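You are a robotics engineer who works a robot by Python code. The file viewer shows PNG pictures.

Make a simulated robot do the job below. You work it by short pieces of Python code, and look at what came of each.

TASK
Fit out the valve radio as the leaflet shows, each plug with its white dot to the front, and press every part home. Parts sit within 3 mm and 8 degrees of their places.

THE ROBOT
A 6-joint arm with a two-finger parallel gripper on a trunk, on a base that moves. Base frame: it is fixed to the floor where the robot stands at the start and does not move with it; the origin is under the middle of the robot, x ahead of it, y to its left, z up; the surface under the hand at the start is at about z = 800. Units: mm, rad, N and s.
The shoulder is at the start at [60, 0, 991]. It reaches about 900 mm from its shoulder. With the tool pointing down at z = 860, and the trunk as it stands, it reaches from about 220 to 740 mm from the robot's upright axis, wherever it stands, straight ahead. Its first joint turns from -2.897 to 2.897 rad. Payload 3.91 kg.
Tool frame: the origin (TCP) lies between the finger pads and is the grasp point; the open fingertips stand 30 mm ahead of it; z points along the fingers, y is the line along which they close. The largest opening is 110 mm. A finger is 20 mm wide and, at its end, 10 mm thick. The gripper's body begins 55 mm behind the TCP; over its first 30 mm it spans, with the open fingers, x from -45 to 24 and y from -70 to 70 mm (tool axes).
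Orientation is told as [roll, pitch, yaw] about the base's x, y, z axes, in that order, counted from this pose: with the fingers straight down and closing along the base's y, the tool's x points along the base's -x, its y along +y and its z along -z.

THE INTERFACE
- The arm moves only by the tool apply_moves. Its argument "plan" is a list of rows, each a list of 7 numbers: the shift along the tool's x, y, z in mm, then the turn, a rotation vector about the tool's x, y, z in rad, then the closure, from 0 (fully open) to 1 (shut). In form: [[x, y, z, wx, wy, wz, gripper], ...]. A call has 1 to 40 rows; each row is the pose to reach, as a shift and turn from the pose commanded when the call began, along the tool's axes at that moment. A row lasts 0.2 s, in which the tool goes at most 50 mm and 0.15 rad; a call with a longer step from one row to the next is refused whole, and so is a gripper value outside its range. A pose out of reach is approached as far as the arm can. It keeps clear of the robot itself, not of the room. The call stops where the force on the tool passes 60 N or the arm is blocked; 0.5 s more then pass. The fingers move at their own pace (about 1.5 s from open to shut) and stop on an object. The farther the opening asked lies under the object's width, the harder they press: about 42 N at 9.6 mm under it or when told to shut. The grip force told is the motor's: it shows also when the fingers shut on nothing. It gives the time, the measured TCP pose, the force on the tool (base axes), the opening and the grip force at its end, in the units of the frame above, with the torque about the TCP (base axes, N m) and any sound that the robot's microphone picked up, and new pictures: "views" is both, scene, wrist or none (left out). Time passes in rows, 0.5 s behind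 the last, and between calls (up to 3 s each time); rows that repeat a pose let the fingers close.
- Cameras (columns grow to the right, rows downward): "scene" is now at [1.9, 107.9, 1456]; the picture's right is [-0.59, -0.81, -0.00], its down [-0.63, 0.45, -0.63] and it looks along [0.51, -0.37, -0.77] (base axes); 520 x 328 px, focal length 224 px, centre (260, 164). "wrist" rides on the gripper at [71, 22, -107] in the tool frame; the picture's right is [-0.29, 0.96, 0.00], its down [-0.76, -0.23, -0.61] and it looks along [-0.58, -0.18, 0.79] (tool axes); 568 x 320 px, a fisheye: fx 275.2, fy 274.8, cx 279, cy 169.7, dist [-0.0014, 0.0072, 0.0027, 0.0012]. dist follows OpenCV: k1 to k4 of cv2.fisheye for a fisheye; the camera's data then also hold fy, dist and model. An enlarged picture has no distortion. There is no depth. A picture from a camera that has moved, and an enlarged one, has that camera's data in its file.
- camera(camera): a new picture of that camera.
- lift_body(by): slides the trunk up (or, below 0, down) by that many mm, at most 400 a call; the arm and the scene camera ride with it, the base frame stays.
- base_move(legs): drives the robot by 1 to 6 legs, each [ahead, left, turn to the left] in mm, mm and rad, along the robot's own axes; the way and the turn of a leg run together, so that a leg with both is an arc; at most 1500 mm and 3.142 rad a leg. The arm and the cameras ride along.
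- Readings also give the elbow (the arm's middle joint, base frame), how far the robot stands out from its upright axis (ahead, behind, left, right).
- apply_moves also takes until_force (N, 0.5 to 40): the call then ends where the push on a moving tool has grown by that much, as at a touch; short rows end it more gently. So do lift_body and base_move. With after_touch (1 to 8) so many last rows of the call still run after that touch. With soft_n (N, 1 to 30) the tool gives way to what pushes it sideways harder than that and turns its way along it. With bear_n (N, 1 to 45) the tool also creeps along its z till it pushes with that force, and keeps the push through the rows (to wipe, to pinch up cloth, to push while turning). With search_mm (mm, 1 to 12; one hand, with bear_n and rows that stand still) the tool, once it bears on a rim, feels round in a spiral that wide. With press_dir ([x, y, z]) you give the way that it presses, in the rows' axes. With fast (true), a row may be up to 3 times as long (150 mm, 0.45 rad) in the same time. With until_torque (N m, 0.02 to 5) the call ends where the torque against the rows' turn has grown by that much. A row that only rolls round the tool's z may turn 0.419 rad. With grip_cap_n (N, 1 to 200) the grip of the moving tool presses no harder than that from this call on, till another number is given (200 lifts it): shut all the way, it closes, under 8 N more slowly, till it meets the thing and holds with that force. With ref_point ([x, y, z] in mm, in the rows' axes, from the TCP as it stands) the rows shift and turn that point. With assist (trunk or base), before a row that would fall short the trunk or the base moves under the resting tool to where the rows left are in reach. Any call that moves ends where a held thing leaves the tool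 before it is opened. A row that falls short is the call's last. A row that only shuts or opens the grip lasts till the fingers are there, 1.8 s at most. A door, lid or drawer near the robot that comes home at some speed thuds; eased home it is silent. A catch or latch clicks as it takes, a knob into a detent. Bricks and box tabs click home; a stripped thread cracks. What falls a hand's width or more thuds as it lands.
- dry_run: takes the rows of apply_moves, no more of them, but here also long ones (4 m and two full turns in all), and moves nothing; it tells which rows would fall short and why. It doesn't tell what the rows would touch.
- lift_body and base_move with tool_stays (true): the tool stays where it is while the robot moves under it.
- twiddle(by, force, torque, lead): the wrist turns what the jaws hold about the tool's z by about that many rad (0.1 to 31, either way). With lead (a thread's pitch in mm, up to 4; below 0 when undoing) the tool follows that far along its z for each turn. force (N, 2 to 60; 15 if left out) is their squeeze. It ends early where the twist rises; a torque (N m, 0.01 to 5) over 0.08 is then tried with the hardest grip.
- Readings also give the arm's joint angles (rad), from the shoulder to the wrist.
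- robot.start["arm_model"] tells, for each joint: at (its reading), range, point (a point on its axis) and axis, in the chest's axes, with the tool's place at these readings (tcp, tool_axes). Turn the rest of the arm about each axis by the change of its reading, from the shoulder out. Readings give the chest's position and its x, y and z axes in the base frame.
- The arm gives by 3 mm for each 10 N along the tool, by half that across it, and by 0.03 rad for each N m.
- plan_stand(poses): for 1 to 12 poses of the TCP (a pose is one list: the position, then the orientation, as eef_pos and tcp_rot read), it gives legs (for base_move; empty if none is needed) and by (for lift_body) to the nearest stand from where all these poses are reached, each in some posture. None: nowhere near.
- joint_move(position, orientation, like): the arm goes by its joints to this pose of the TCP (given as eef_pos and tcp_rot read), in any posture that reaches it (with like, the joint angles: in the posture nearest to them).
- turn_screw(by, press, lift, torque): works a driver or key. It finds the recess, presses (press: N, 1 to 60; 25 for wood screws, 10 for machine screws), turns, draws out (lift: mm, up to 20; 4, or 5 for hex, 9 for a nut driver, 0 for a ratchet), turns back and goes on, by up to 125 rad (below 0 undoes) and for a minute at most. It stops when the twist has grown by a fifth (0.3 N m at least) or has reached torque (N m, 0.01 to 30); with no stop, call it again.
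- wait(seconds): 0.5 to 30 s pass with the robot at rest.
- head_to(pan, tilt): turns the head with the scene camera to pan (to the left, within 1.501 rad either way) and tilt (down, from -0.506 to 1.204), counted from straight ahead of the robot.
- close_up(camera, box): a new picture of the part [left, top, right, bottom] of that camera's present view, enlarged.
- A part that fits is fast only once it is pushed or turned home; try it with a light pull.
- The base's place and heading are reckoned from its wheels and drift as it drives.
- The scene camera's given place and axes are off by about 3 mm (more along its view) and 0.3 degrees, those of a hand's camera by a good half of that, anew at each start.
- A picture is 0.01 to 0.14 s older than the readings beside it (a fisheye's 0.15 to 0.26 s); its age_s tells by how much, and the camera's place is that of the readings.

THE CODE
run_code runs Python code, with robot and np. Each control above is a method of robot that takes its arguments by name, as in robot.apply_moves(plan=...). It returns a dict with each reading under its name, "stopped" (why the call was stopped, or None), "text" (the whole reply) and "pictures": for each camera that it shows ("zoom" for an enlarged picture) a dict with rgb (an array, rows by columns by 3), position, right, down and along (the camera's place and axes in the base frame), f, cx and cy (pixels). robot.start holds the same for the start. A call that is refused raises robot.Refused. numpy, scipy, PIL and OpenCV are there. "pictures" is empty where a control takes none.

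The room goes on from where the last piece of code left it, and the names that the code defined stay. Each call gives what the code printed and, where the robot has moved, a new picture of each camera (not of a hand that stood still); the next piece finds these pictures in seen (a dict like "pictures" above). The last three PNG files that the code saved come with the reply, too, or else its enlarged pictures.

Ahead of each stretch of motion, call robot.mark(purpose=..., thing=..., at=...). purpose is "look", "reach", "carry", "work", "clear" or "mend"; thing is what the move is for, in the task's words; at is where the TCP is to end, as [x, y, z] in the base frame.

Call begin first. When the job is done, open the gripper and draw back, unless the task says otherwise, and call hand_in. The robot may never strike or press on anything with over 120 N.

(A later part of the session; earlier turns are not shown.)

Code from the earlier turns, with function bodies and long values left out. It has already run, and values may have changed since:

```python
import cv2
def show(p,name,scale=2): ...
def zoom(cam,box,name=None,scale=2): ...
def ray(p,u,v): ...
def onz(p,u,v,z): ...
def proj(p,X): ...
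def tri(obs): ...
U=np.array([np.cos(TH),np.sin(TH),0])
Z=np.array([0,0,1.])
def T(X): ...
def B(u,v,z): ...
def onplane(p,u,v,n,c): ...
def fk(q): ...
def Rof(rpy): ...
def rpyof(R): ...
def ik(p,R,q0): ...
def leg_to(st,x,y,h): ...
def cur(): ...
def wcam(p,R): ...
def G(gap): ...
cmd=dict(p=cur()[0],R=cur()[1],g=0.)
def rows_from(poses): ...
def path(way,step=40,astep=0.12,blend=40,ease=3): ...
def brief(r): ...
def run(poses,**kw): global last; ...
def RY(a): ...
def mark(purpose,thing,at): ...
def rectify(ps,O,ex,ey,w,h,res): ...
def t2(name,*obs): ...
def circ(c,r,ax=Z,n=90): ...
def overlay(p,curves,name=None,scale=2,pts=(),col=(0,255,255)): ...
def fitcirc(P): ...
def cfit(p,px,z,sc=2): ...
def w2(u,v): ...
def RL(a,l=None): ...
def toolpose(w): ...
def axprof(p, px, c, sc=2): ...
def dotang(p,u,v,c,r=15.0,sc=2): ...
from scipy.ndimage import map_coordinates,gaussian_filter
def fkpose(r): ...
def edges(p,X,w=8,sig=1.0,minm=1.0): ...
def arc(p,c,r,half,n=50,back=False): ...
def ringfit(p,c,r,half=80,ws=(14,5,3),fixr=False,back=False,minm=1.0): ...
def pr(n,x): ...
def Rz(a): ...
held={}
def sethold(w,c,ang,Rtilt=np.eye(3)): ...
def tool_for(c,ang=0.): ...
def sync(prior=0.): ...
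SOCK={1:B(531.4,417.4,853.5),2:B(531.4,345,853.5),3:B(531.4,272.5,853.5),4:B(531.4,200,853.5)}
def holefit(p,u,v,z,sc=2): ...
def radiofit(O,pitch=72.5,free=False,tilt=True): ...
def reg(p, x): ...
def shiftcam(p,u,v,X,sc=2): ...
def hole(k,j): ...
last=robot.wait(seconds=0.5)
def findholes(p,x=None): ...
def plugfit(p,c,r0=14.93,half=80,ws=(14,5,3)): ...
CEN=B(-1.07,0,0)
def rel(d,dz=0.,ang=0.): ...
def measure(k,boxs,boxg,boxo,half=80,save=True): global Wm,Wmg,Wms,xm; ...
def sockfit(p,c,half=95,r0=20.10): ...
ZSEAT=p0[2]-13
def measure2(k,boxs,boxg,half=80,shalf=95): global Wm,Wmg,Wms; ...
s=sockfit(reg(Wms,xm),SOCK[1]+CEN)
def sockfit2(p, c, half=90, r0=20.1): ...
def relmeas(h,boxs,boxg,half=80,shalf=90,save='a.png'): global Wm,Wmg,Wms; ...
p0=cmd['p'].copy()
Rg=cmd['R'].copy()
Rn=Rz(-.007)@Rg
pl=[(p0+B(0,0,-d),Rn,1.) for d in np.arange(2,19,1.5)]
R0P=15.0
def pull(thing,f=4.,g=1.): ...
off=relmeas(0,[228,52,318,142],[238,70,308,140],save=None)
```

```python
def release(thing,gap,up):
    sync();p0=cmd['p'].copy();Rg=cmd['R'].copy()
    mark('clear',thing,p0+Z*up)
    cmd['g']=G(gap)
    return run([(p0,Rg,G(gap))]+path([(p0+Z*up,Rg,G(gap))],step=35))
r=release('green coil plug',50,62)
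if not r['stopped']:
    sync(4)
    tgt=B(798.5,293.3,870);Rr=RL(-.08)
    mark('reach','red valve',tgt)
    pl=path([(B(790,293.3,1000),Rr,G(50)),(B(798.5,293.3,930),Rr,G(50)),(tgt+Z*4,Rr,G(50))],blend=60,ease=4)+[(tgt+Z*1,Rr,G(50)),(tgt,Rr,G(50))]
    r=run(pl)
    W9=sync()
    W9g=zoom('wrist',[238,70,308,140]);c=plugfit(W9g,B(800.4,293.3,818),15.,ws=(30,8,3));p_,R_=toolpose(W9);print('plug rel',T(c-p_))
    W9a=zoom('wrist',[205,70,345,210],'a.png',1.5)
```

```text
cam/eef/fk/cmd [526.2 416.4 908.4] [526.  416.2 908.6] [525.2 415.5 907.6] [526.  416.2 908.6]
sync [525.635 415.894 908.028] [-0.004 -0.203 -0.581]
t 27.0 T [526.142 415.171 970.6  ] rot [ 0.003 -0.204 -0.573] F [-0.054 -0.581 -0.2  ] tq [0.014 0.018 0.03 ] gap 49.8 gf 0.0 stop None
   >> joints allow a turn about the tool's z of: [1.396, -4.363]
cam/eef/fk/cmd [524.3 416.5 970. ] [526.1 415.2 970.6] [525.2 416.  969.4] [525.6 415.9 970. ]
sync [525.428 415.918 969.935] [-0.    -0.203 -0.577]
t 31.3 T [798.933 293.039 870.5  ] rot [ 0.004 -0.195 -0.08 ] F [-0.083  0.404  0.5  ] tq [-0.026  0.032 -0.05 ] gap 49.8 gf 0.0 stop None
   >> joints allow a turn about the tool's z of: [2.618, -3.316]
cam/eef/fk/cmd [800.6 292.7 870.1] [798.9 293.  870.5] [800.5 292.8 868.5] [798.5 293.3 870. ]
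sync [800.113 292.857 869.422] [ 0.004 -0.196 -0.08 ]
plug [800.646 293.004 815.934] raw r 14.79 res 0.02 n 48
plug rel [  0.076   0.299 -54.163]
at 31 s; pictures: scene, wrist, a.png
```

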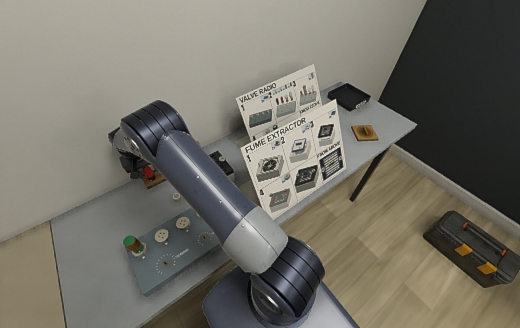

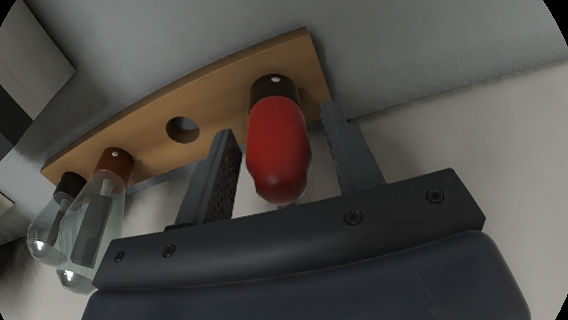

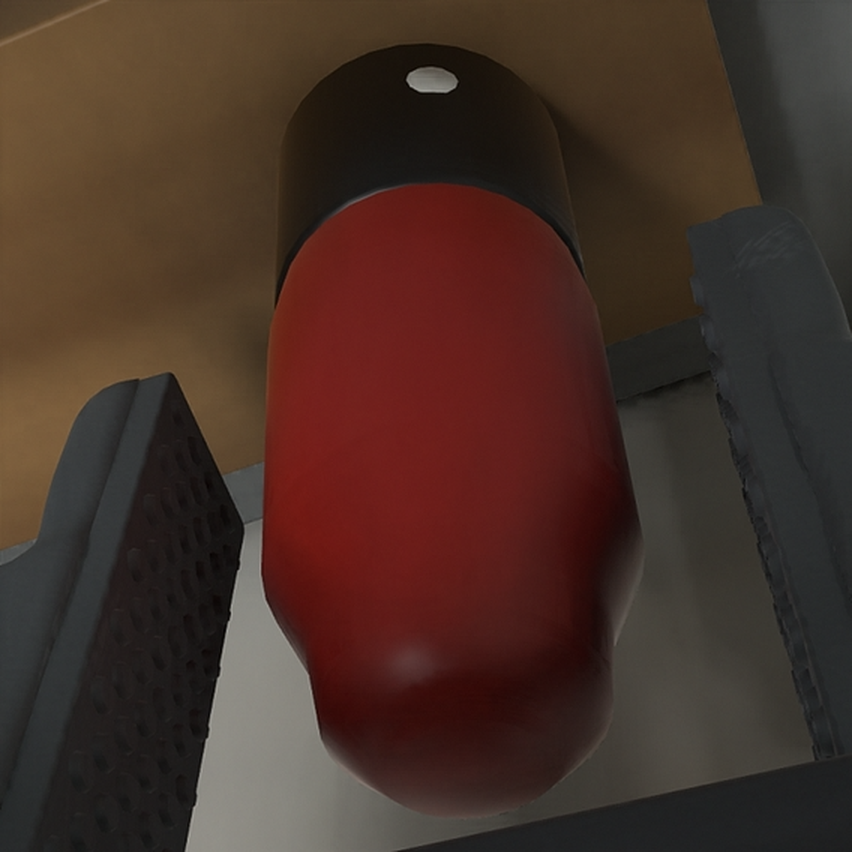

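```python
r=run([(cmd['p'],cmd['R'],1.)],grip_cap_n=32)
def finddot(p,c):
    g=cv2.GaussianBlur(p['rgb'],(0,0),.8).astype(int);m=((g.min(2)>75)&(g.max(2)-g.min(2)<40)).astype(np.uint8)
    n,lab,st,ce=cv2.connectedComponentsWithStats(m);out=[]
    for i in range(1,n):
        if 150<st[i,4]<4000:
            a,z=dotang(p,ce[i,0]+.5,ce[i,1]+.5,c,15.25,1)
            if abs(z-c[2]-7.5)<3: out.append((round(a,2),round(z-c[2],2),int(st[i,4])))
    return out
def grasped(c0,box=[238,70,308,140],big=[205,70,345,210],half=80):
    global Wg,Wgg,Wga,cg
    Wg=sync(2);Wgg=zoom('wrist',box);cg=plugfit(Wgg,c0,15.,ws=(30,8,3),half=half);d=finddot(Wgg,cg);print('dot',d)
    Wga=zoom('wrist',big);overlay(Wgg,[circ(cg,15),circ(cg+Z*23,15)],'a.png',1.5);show(Wga,'b.png',1.5)
    return d
d=grasped(B(800.4,293.3,817))
```

```text
t 32.4 T [799.117 293.35  869.9  ] rot [ 0.004 -0.204 -0.08 ] F [-0.08   0.627  0.5  ] tq [ 0.004 -0.009  0.01 ] gap 29.9 gf 27.5 stop None
   >> mean force: [-0.04, 0.18, -0.27]
   >> joints allow a turn about the tool's z of: [2.618, -3.316]
cam/eef/fk/cmd [798.8 291.9 870.5] [799.1 293.3 869.9] [799.7 292.3 869.1] [800.1 292.9 869.4]
sync [799.573 292.593 869.588] [ 0.004 -0.201 -0.08 ]
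plug [799.623 291.607 816.119] raw r 14.91 res 0.02 n 48
dot [(np.float64(-24.49), np.float64(7.58), 1804)]
at 32 s; pictures: scene, wrist, a.png, b.png
```

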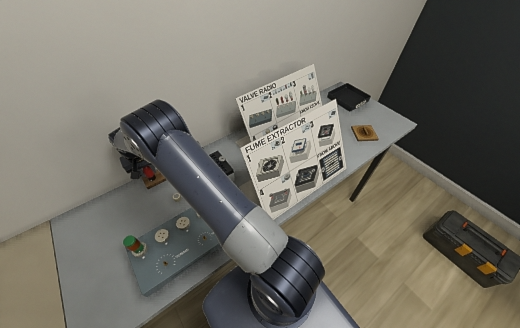

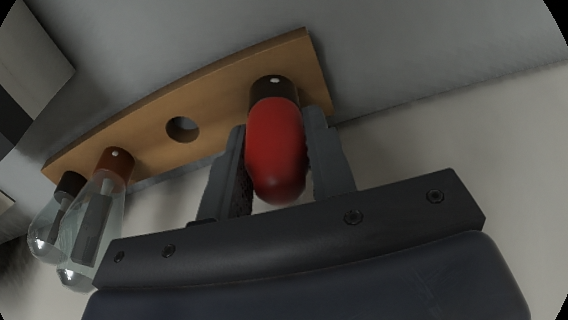

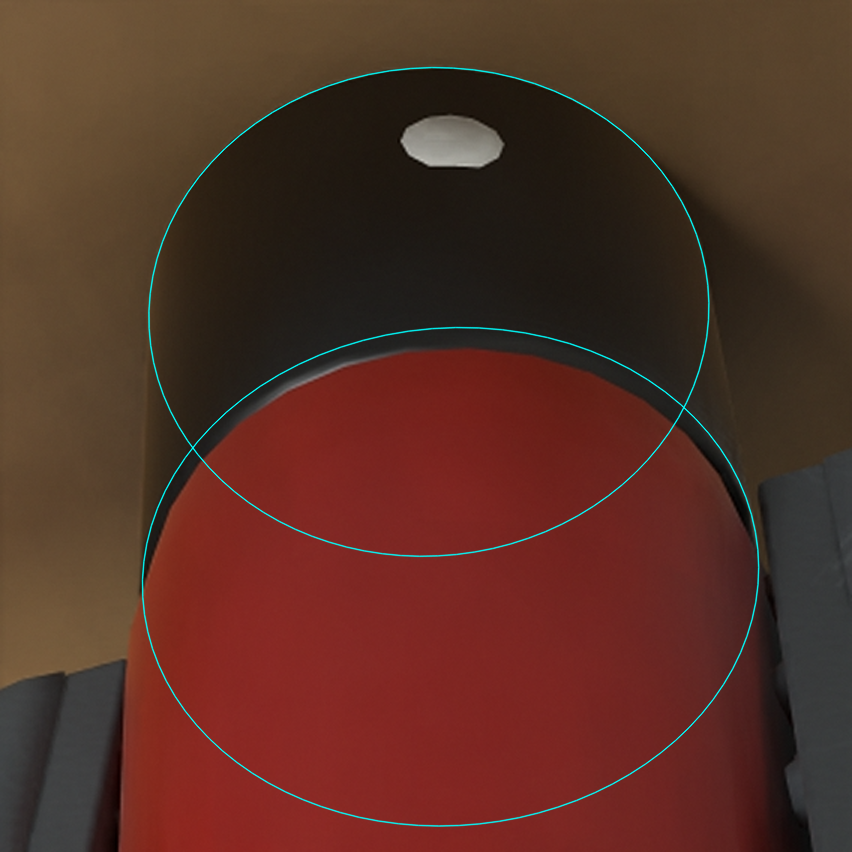

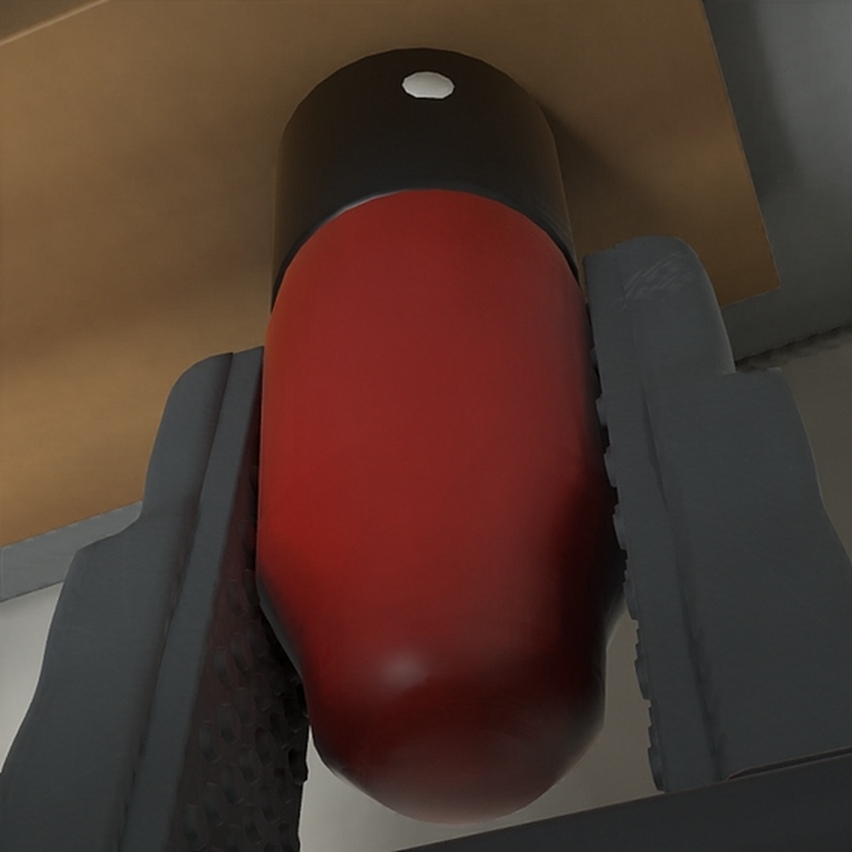

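```python
SC={k:B(528.2+.38*(k-1),414.0-72*(k-1),855) for k in (1,2,3,4)}
def carry(thing,dest,h,ang=0.004,lift=85,over=40,via=None):
    p1,R1=tool_for(dest+Z*h,ang);p0,Rg=cmd['p'].copy(),cmd['R'].copy()
    mark('carry',thing,p1-Z*h)
    pl=[(p0+Z*d,Rg,1.) for d in (4,14)]
    sv=dict(cmd);cmd['p']=p0+Z*14
    pl+=path([(p0+Z*lift,Rg,1.)]+(via or [])+[(p1+Z*over,R1,1.),(p1+Z*5,R1,1.)],blend=55,ease=3);cmd.update(sv)
    pl+=[(p1+Z*d,R1,1.) for d in (2,.7,.2,0)]
    t=robot.dry_run(plan=rows_from(pl))['text'];print(len(pl),t)
    assert 'every row' in t
    return run(pl)
sethold(Wg,cg,np.radians(-24.5))
r=carry('red valve',SC[2],17)
sync(2)
off=relmeas(17,[230,38,314,122],[238,70,308,140])
p_,R_=toolpose(Wm);c=plugfit(Wmg,p_+R_@held['p'],15.);print(finddot(Wmg,c),'axis',T((R_@held['R'])[:,2]))
```

```text
held [10.154 -0.459 53.437]
17 every row is in reach
t 36.2 T [527.969 341.926 927.5  ] rot [ 0.004 -0.204  0.357] F [-0.851 -0.076 -0.9  ] tq [-0.009  0.018 -0.04 ] gap 29.9 gf 27.6 stop None
   >> joints allow a turn about the tool's z of: [2.793, -3.142]
cam/eef/fk/cmd [527.8 342.1 927.9] [528.  341.9 927.5] [529.2 343.4 927.9] [527.7 341.9 926.4]
sync [528.249 342.442 927.339] [ 0.004 -0.205  0.356]
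plug [528.484 342.216 873.955] raw r 15.05 res 0.02 n 50
in hand [10.298 -0.445 52.963]
sock [528.534 343.565 856.027] raw r 20.15 res 0.03 n 49
OFF [-0.05  -1.349 17.928]
plug [528.484 342.216 873.955] raw r 15.05 res 0.02 n 50
[(np.float64(0.38), np.float64(7.53), 1795)] axis [ 0.    -0.003  1.   ]
at 36 s; pictures: scene, wrist, a.png
```

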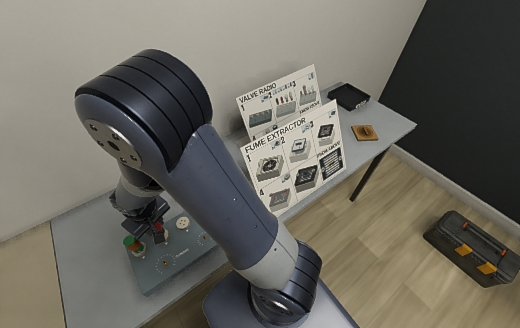

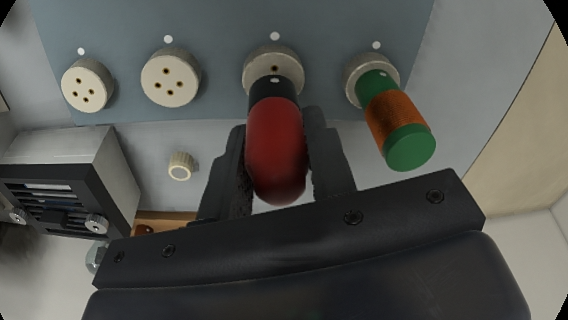

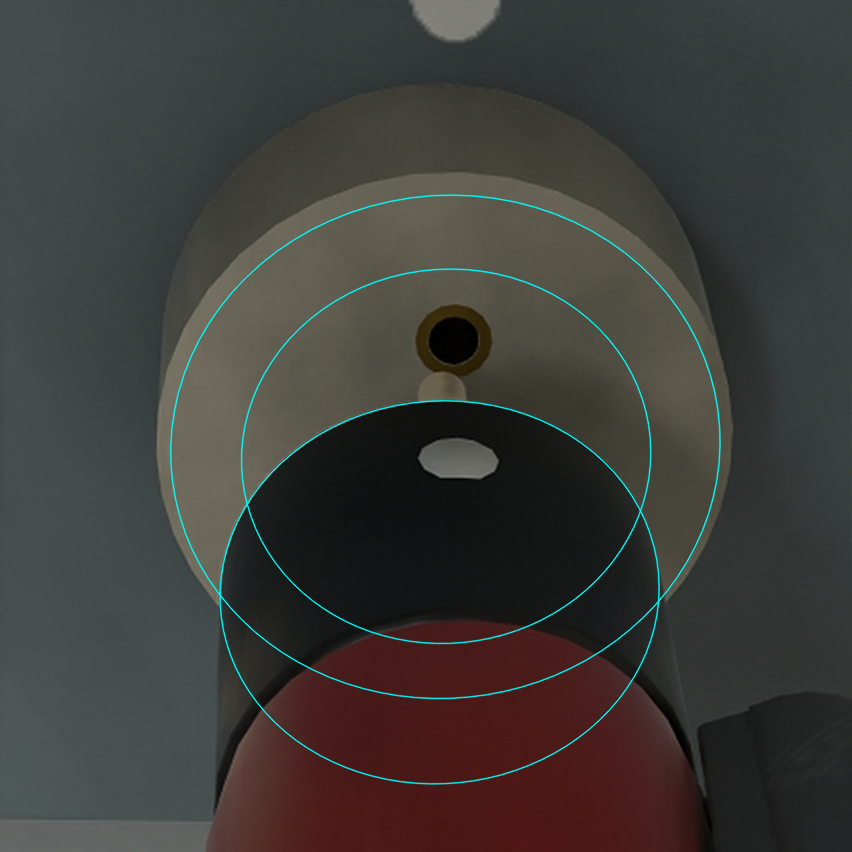

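```python
def enter(thing,off,hend=7.5,dang=0.,f=6):
    global ZSEAT
    p0,Rg=cmd['p'].copy(),cmd['R'].copy();ZSEAT=p0[2]-off[2];Rn=Rz(dang)@Rg
    mark('work',thing,p0-B(*off))
    D=off[2]-hend;n=int(np.ceil((D-1)/2))+1
    pl=[(p0+B(-off[0],-off[1],-d),Rn,1.) for d in np.linspace(1,D,n)]
    r=run(pl,until_force=f);print('z above seat',(fkpose(last)[0][2]+cur()[0][2])/2-ZSEAT);return r
def press(h,f=30):
    p0,Rg=cmd['p'].copy(),cmd['R'].copy()
    r=run([(p0-Z*d,Rg,1.) for d in np.arange(2,h+f*.3+5,2)],until_force=f);print('z above seat',(fkpose(last)[0][2]+cur()[0][2])/2-ZSEAT);return r
r=enter('red valve',off)
if not r['stopped'] and abs(r['ft_force'][2])<5:
    r=press(7.5)
    off=relmeas(0,[228,50,318,140],[238,70,308,140])
else:
    off=relmeas(10,[228,44,318,134],[238,70,308,140])
```

```text
t 37.6 T [527.773 343.718 918.1  ] rot [-0.001 -0.207  0.36 ] F [ 0.563 -1.172  2.9  ] tq [-0.171 -0.082 -0.02 ] gap 29.9 gf 28.0 stop None
   >> joints allow a turn about the tool's z of: [2.793, -3.142]
z above seat 9.026775277467209
t 40.0 T [527.022 344.355 908.4  ] rot [ 0.004 -0.213  0.359] F [-1.87  -2.342 29.5  ] tq [-0.147  0.007  0.04 ] gap 30.0 gf 28.3 stop None
   >> joints allow a turn about the tool's z of: [2.793, -3.142]
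   >> heard: snap
z above seat -1.5881206301784232
plug [528.734 343.837 855.004] raw r 15.01 res 0.03 n 47
in hand [10.527 -0.562 53.224]
sock [528.797 343.813 855.075] raw r 20.11 res 0.02 n 46
OFF [-0.062  0.024 -0.07 ]
at 40 s; pictures: scene, wrist, a.png
```

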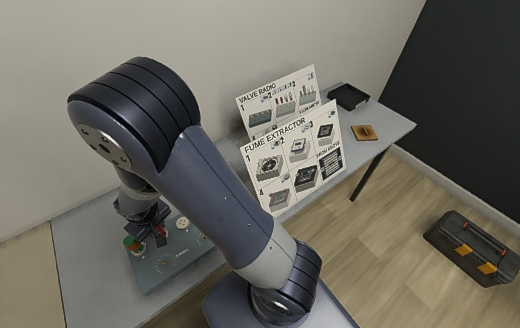

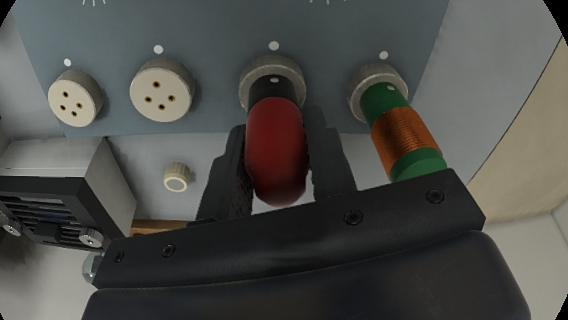

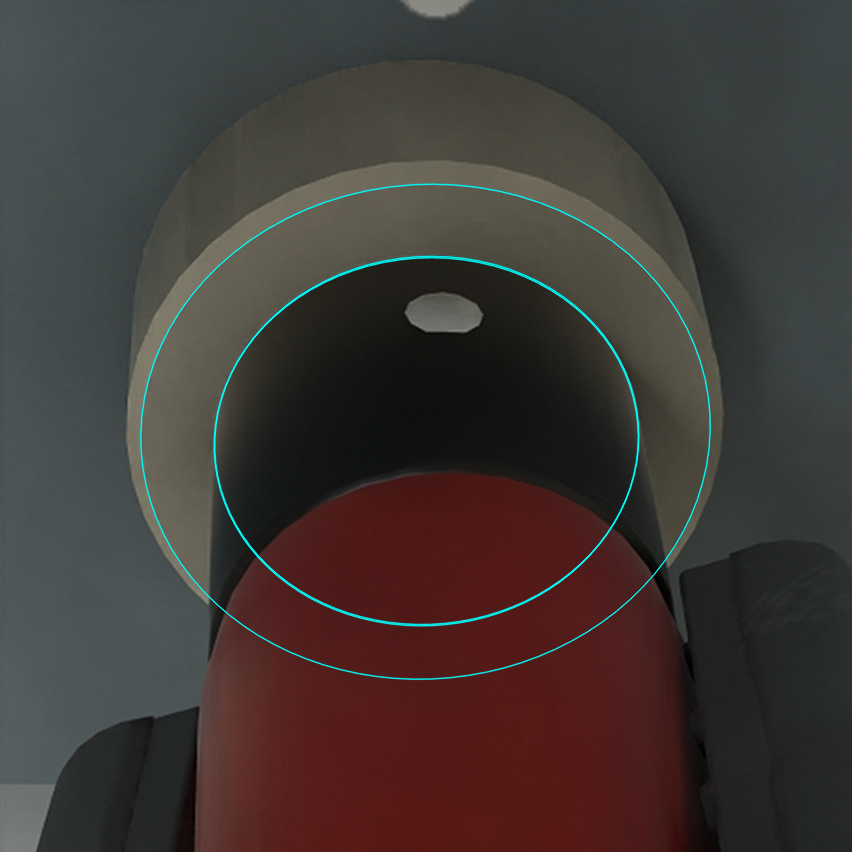

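```python
def ease_pull(thing,extra=2.5):
    p0,Rg=cmd['p'].copy(),cmd['R'].copy();z0=fkpose(last)[0][2];D=max(0,last['ft_force'][2])*.32+extra
    mark('work',thing,cur()[0])
    r=run([(p0+Z*D*k,Rg,1.) for k in (.4,.75,.92,1)]);print('rose',fkpose(last)[0][2]-z0);return r
r=ease_pull('red valve')
off=relmeas(0,[228,50,318,140],[238,70,308,140])
```

```text
t 40.9 T [527.336 344.395 908.2  ] rot [ 0.001 -0.208  0.357] F [ 0.   0.  -2.5] tq [-0.024 -0.134  0.05 ] gap 29.9 gf 27.5 stop None
   >> joints allow a turn about the tool's z of: [2.793, -3.142]
rose 1.1181076945134691
plug [528.586 343.869 854.968] raw r 15.14 res 0.02 n 49
in hand [10.582 -0.475 51.953]
sock [528.823 343.872 854.682] raw r 20.06 res 0.02 n 49
OFF [-0.237 -0.003  0.286]
at 41 s; pictures: scene, wrist, a.png
```

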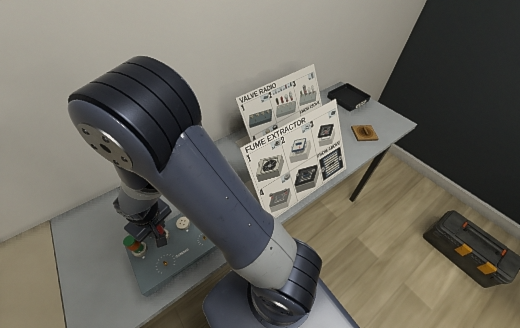

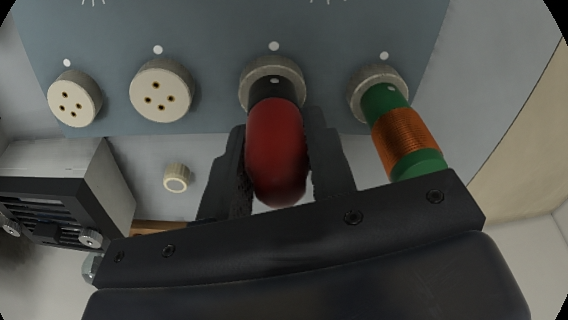

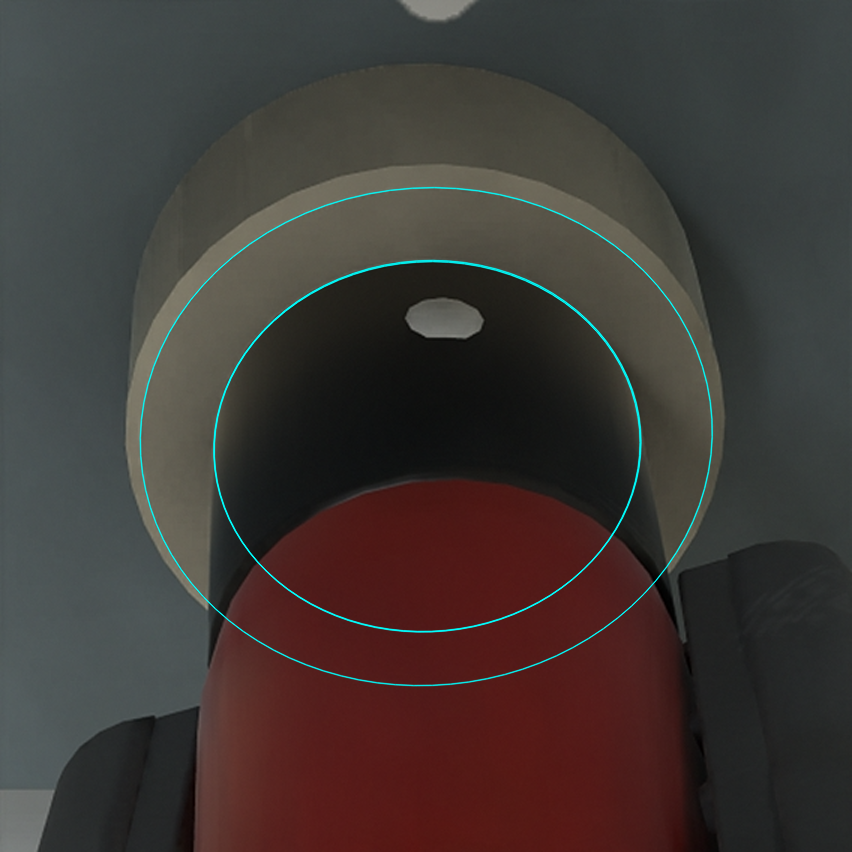

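```python
r=release('red valve',50,70)
def reach(thing,tgt,Rr,gap,top=1020,mid=60):
    sync(4)
    mark('reach',thing,tgt)
    hi=tgt.copy();hi[2]=top
    pl=path([(hi-U*8,Rr,G(gap)),(tgt+Z*mid,Rr,G(gap)),(tgt+Z*4,Rr,G(gap))],blend=60,ease=4)+[(tgt+Z*1,Rr,G(gap)),(tgt,Rr,G(gap))]
    t=robot.dry_run(plan=rows_from(pl))['text'];print(len(pl),t);assert 'every row' in t
    return run(pl)
if not r['stopped']:
    r=reach('tall valve',B(798.5,157.7,899),RL(-.08),58,top=1040,mid=70)
    W9=sync()
    W9g=zoom('wrist',[238,40,308,110]);c=plugfit(W9g,B(800.4,157.7,817),15.,ws=(30,8,3));p_,R_=toolpose(W9);print('plug rel',T(c-p_))
    W9a=zoom('wrist',[190,45,360,215],'a.png',1.5)
```

```text
cam/eef/fk/cmd [528.1 344.1 908. ] [527.3 344.4 908.2] [527.7 344.9 908.4] [528.3 343.8 908.9]
sync [527.709 344.553 908.229] [ 0.002 -0.208  0.359]
t 43.8 T [528.57  343.213 977.7  ] rot [ 0.001 -0.208  0.357] F [-0.808 -0.167 -0.2  ] tq [ 0.036 -0.005  0.01 ] gap 50.0 gf 0.0 stop None
   >> joints allow a turn about the tool's z of: [2.793, -3.142]
cam/eef/fk/cmd [527.2 344.2 978. ] [528.6 343.2 977.7] [528.4 345.2 978.3] [527.7 344.6 978.2]
sync [527.919 344.495 978.158] [ 0.001 -0.208  0.36 ]
17 every row is in reach
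t 48.0 T [796.264 154.159 896.1  ] rot [-0.004 -0.196 -0.083] F [-0.327 -0.934 -0.5  ] tq [-0.004  0.031  0.01 ] gap 58.9 gf 0.1 stop None
   >> joints allow a turn about the tool's z of: [2.793, -3.142]
cam/eef/fk/cmd [796.9 154.8 898.3] [796.3 154.2 896.1] [797.2 155.5 897.2] [798.5 157.7 899. ]
sync [796.883 154.962 897.184] [-0.002 -0.196 -0.084]
plug [799.985 157.456 817.696] raw r 15.06 res 0.01 n 48
plug rel [  3.048   2.699 -80.639]
at 48 s; pictures: scene, wrist, a.png
```

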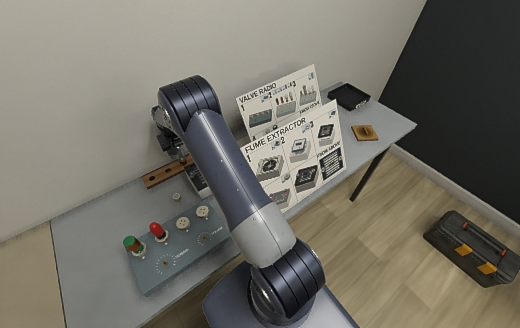

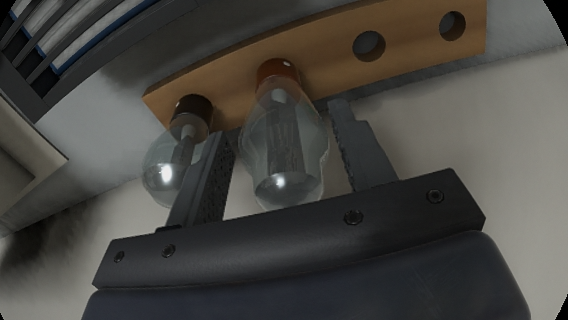

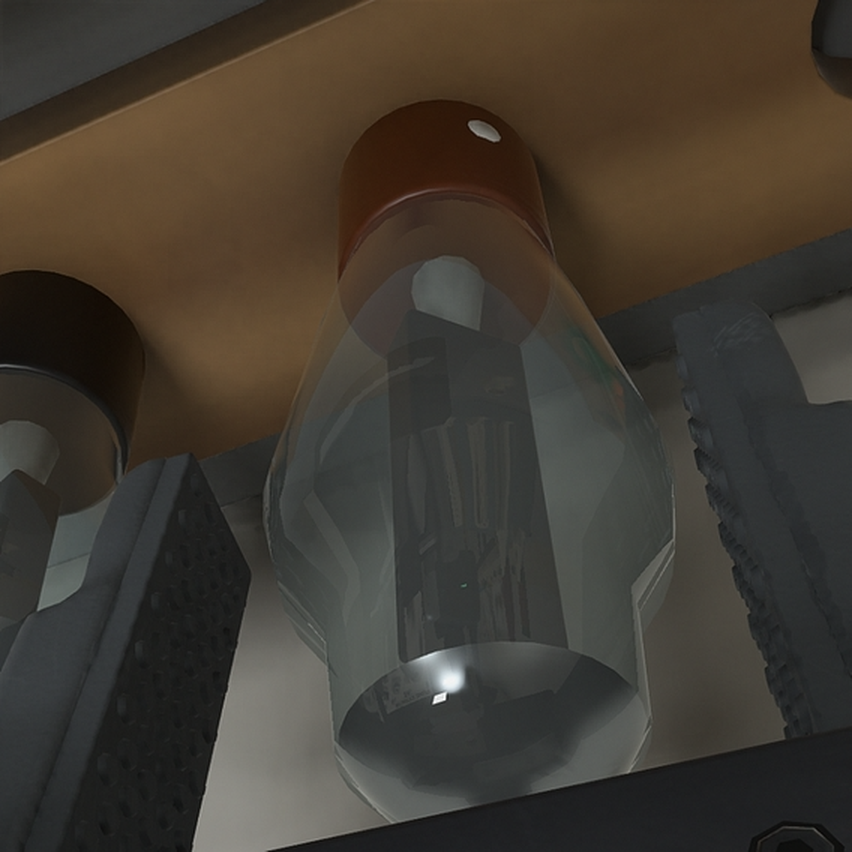

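```python
p0,Rg=cmd['p'].copy(),cmd['R'].copy();t=p0+B(1.8,3.1,0)
r=run([(t,Rg,G(58)),(t,Rg,G(52)),(t,Rg,1.)],grip_cap_n=32)
d=grasped(B(800.4,157.7,817),box=[238,45,308,115],big=[190,45,360,215])
```

```text
t 49.5 T [798.258 158.78  897.8  ] rot [-0.004 -0.192 -0.085] F [ 0.487 -0.321 -1.1  ] tq [ 0.008 -0.04  -0.04 ] gap 44.3 gf 28.8 stop None
   >> mean force: [-0.17, 0.0, 0.05]
   >> joints allow a turn about the tool's z of: [2.793, -3.142]
cam/eef/fk/cmd [799.4 159.7 897.9] [798.3 158.8 897.8] [798.7 160.  896.4] [798.7 158.1 897.2]
sync [798.746 159.097 897.157] [-0.003 -0.193 -0.084]
plug [800.791 158.493 817.925] raw r 15.08 res 0.02 n 46
dot [(np.float64(-43.99), np.float64(7.95), 787)]
at 49 s; pictures: scene, wrist, a.png, b.png
```

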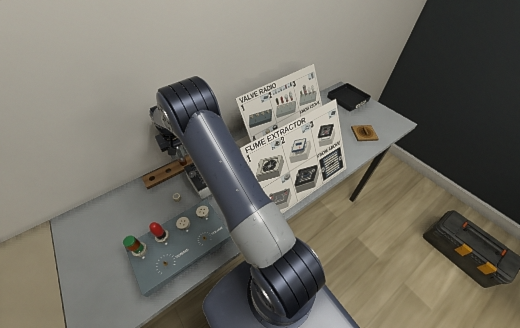

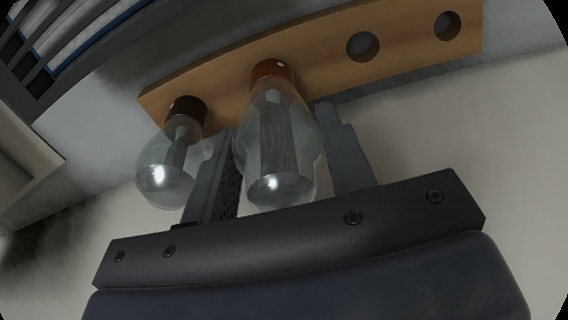

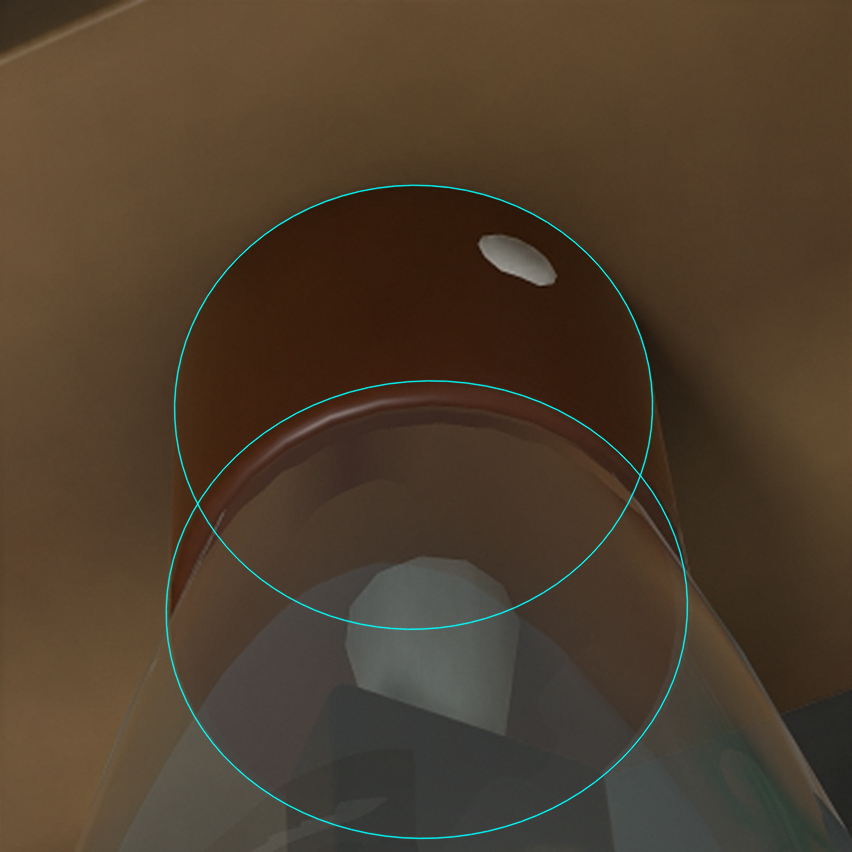

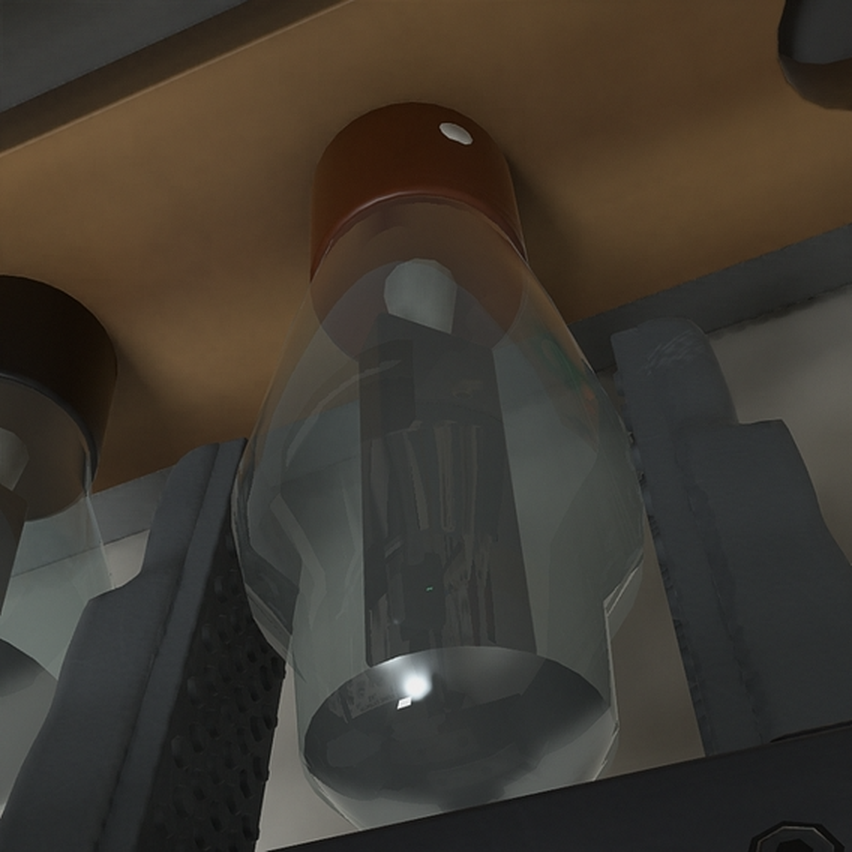

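```python
SC={k:B(528.4+.3*(k-1),415.3-72*(k-1),855) for k in (1,2,3,4)}
sethold(Wg,cg,np.radians(-44.0))
r=carry('tall valve',SC[4],17,lift=135,over=80)
sync(2)
off=relmeas(17,[234,28,310,104],[238,45,308,115])
p_,R_=toolpose(Wm);c=plugfit(Wmg,p_+R_@held['p'],15.);print(finddot(Wmg,c),'axis',T((R_@held['R'])[:,2]))
```

```text
held [13.94  -0.885 78.802]
19 every row is in reach
t 53.4 T [528.386 200.091 953.3  ] rot [-0.004 -0.194  0.69 ] F [ 0.674  0.213 -0.5  ] tq [-0.031  0.018 -0.02 ] gap 44.3 gf 28.6 stop None
   >> joints allow a turn about the tool's z of: [3.665, -2.094]
cam/eef/fk/cmd [528.3 199.7 953.4] [528.4 200.1 953.3] [528.9 199.8 953.4] [527.5 199.2 952. ]
sync [528.233 199.616 952.91 ] [-0.004 -0.194  0.688]
plug [530.435 199.797 873.063] raw r 14.97 res 0.02 n 50
in hand [13.901 -0.904 79.159]
sock [529.123 200.231 854.883] raw r 19.97 res 0.02 n 49
OFF [ 1.312 -0.434 18.181]
plug [530.435 199.797 873.063] raw r 14.97 res 0.02 n 50
[(np.float64(-0.5), np.float64(7.49), 1034)] axis [-0.003  0.001  1.   ]
at 53 s; pictures: scene, wrist, a.png
```

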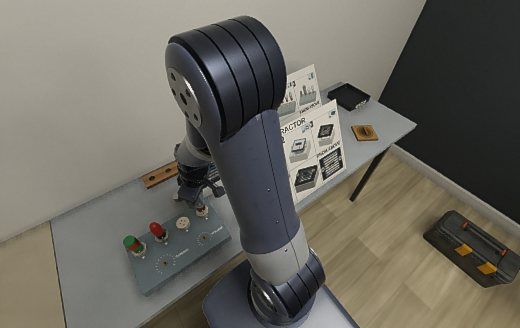

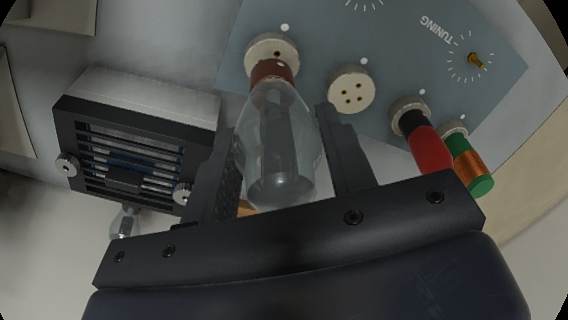

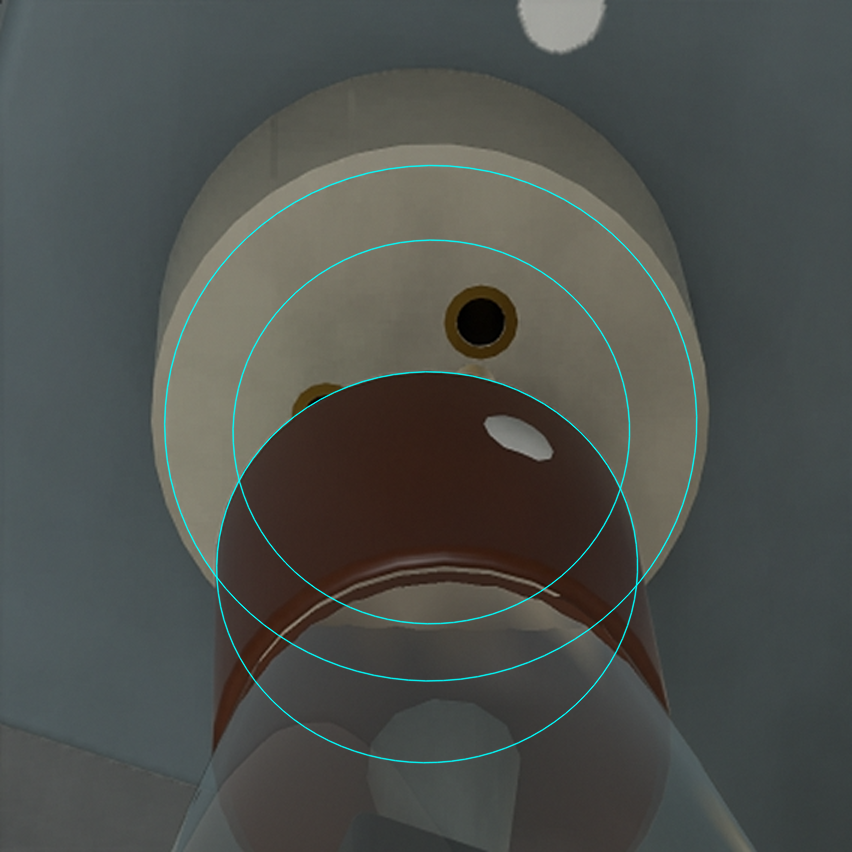

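```python
r=enter('tall valve',off,dang=.012)
if not r['stopped'] and abs(r['ft_force'][2])<5:
    r=press(7.5,28)
    off=relmeas(0,[232,38,312,118],[238,45,308,115])
else:
    off=relmeas(10,[232,34,312,114],[238,45,308,115])
```

```text
t 55.1 T [526.05  199.411 944.9  ] rot [-0.002 -0.197  0.701] F [-0.413  2.243  3.5  ] tq [0.058 0.017 0.08 ] gap 44.3 gf 28.4 stop None
   >> joints allow a turn about the tool's z of: [3.84, -2.094]
z above seat 10.50705031593725
t 57.9 T [528.195 199.334 932.6  ] rot [-0.003 -0.195  0.703] F [ 0.184  0.31  -1.1  ] tq [-0.018 -0.031  0.08 ] gap 44.3 gf 28.8 stop stopped in row 10: the force on the tool changed by as much as was asked; the commanded pose now lies on the row's line, as far along as the tool got
   >> joints allow a turn about the tool's z of: [3.84, -2.094]
   >> heard: snap
   >> stopped in row 10: the force on the tool changed by as much as was asked; the commanded pose now lies on the row's line, as far along as the tool got
z above seat -1.6638218877931195
plug [529.861 201.038 855.4  ] raw r 15.03 res 0.05 n 49
in hand [13.343 -0.123 78.585]
sock [529.323 200.846 856.393] raw r 20.06 res 0.02 n 48
OFF [ 0.538  0.192 -0.992]
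at 58 s; pictures: scene, wrist, a.png
```

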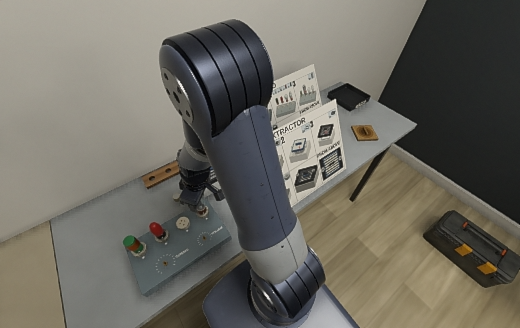

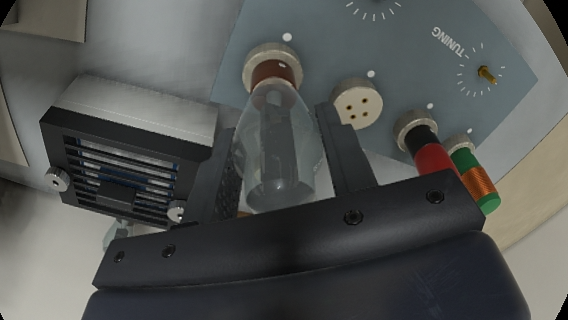

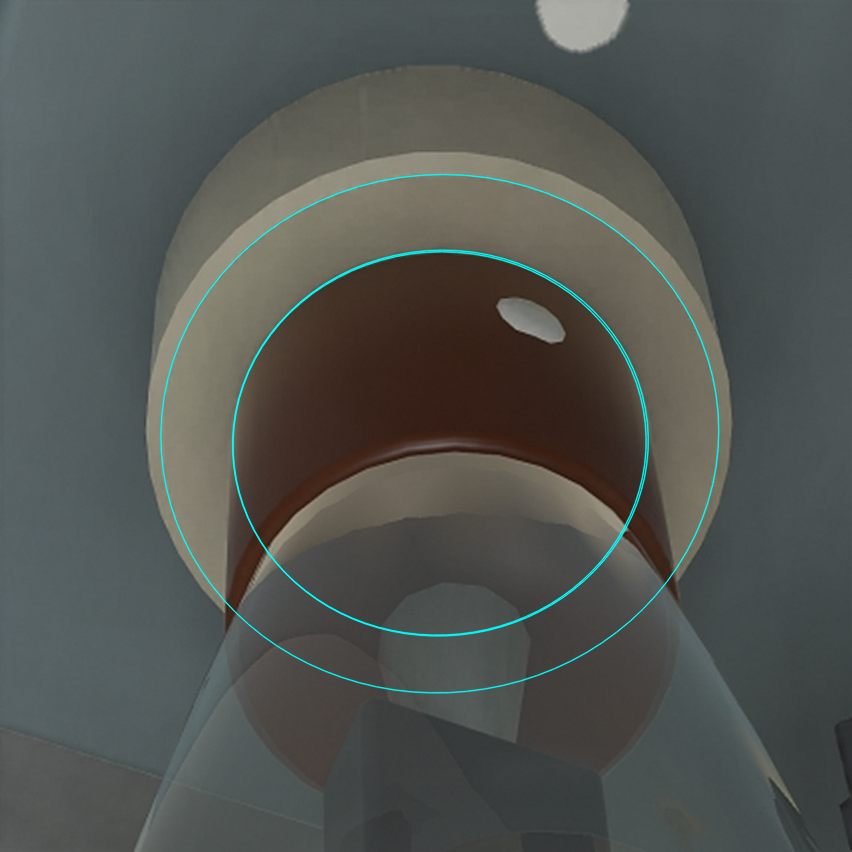

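```python
r=ease_pull('tall valve',2.3)
off=relmeas(0,[232,38,312,118],[238,45,308,115],save='c.png')
if r['ft_force'][2]<-2 and abs(off[2])<1.5:
    r=release('tall valve',62,82)
    if not r['stopped']:
        r=reach('globe valve',B(798.5,90.5,893),RL(.08),62,top=1040,mid=60)
        W9=sync()
        W9g=zoom('wrist',[238,45,308,115]);c=plugfit(W9g,B(800.4,89.9,817),15.,ws=(30,8,3));p_,R_=toolpose(W9);print('plug rel',T(c-p_),R_.T@(c-p_))
        W9a=zoom('wrist',[190,45,360,215],'a.png',1.5)
```

```text
t 58.9 T [526.27  199.184 933.8  ] rot [-0.008 -0.194  0.703] F [ 2.045 -0.792 -9.6  ] tq [-0.128 -0.15   0.11 ] gap 44.3 gf 28.6 stop None
   >> joints allow a turn about the tool's z of: [3.84, -2.094]
rose 0.6057770925160639
plug [529.182 201.109 854.426] raw r 15.02 res 0.05 n 45
in hand [12.837 -0.087 78.799]
sock [528.756 200.889 855.806] raw r 20.11 res 0.03 n 49
OFF [ 0.426  0.219 -1.38 ]
cam/eef/fk/cmd [526.8 199.6 934.2] [526.3 199.2 933.8] [527.9 199.7 934.1] [528.2 199.3 934.9]
sync [527.212 199.539 934.072] [-0.007 -0.195  0.702]
t 62.2 T [ 526.951  199.845 1019.   ] rot [-0.004 -0.193  0.702] F [-0.097 -0.491 -0.4  ] tq [0.009 0.004 0.01 ] gap 62.1 gf 0.1 stop None
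   >> joints allow a turn about the tool's z of: [3.665, -2.269]
cam/eef/fk/cmd [ 527.6  198.6 1020.3] [ 527.   199.8 1019. ] [ 527.7  199.7 1019.8] [ 527.2  199.5 1016.1]
sync [ 527.357  199.511 1017.895] [-0.005 -0.194  0.702]
16 every row is in reach
t 66.3 T [797.158  90.008 891.4  ] rot [ 0.005 -0.2    0.08 ] F [ 0.324  0.711 -0.1  ] tq [ 0.013 -0.027  0.   ] gap 62.1 gf 0.1 stop None
   >> joints allow a turn about the tool's z of: [3.142, -2.793]
cam/eef/fk/cmd [796.7  91.1 892.1] [797.2  90.  891.4] [797.   90.7 891.1] [798.5  90.5 893. ]
sync [796.948  90.638 891.449] [ 0.005 -0.199  0.079]
plug [799.556  90.282 817.145] raw r 15.01 res 0.02 n 48
plug rel [  2.845  -0.806 -74.991] [12.113 -1.441 74.052]
at 66 s; pictures: scene, wrist, c.png, a.png
```

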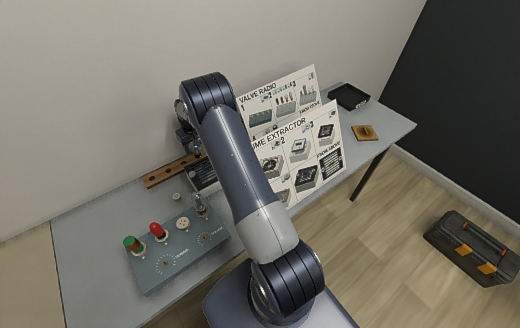

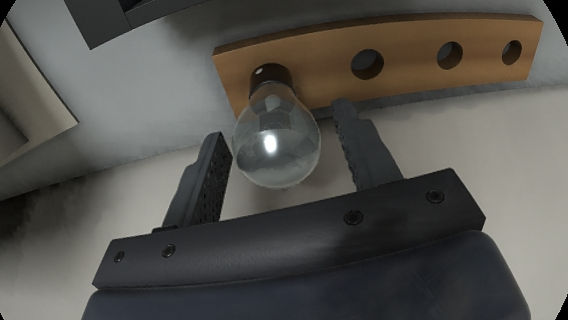

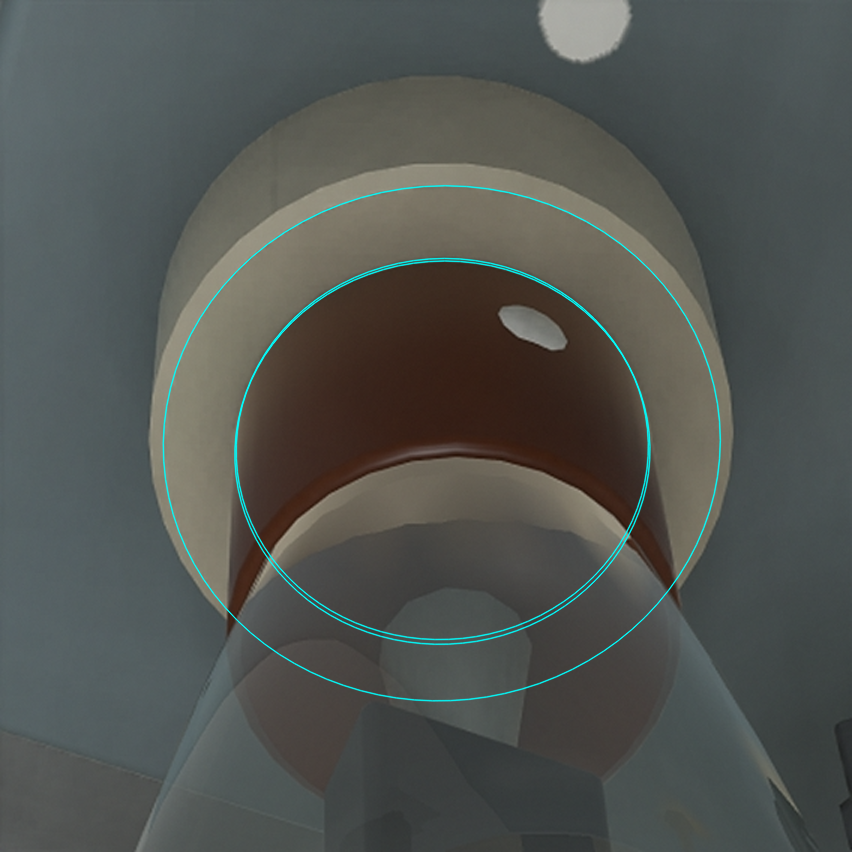

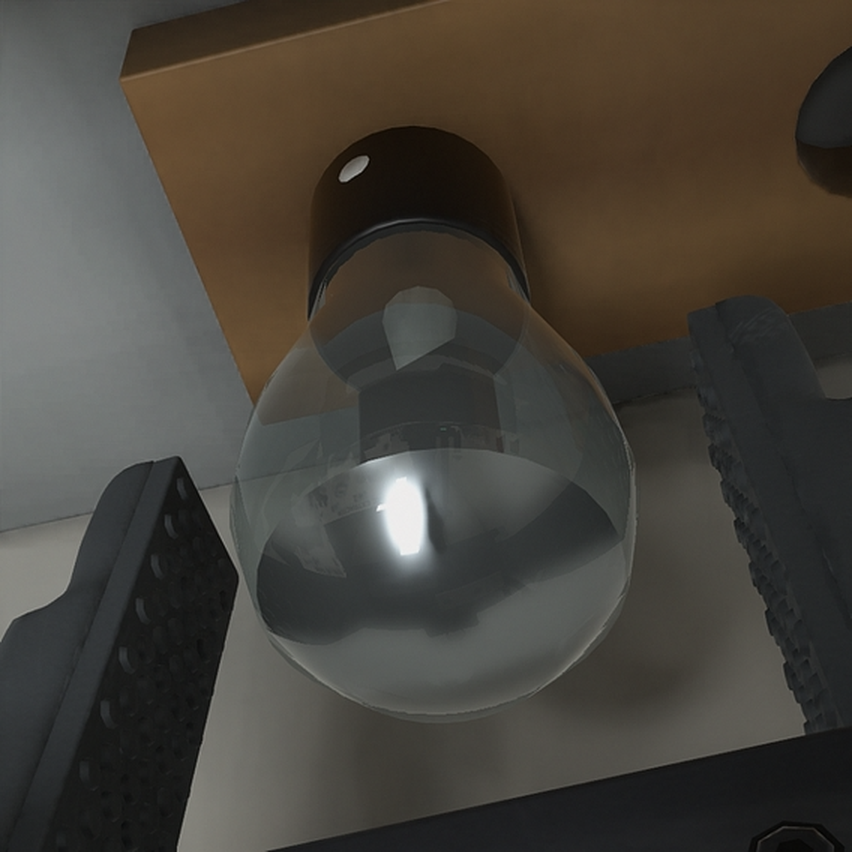

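```python
p0,Rg=cmd['p'].copy(),cmd['R'].copy();t=p0+B(.4,-.8,0)
r=run([(t,Rg,G(56)),(t,Rg,1.)],grip_cap_n=32)
d=grasped(B(800,90,817),box=[238,48,308,118],big=[190,45,360,215])
```

```text
t 67.8 T [797.959  89.727 892.   ] rot [ 0.003 -0.198  0.08 ] F [-0.387  1.035  3.2  ] tq [ 0.032  0.049 -0.01 ] gap 44.1 gf 28.9 stop None
   >> joints allow a turn about the tool's z of: [3.142, -2.793]
cam/eef/fk/cmd [798.   88.6 891.9] [798.   89.7 892. ] [797.7  90.5 891.6] [797.3  89.8 891.4]
sync [797.685  89.827 891.673] [ 0.004 -0.198  0.079]
plug [800.542  88.589 816.45 ] raw r 14.95 res 0.02 n 48
dot [(np.float64(19.22), np.float64(7.81), 938)]
at 68 s; pictures: scene, wrist, a.png, b.png
```

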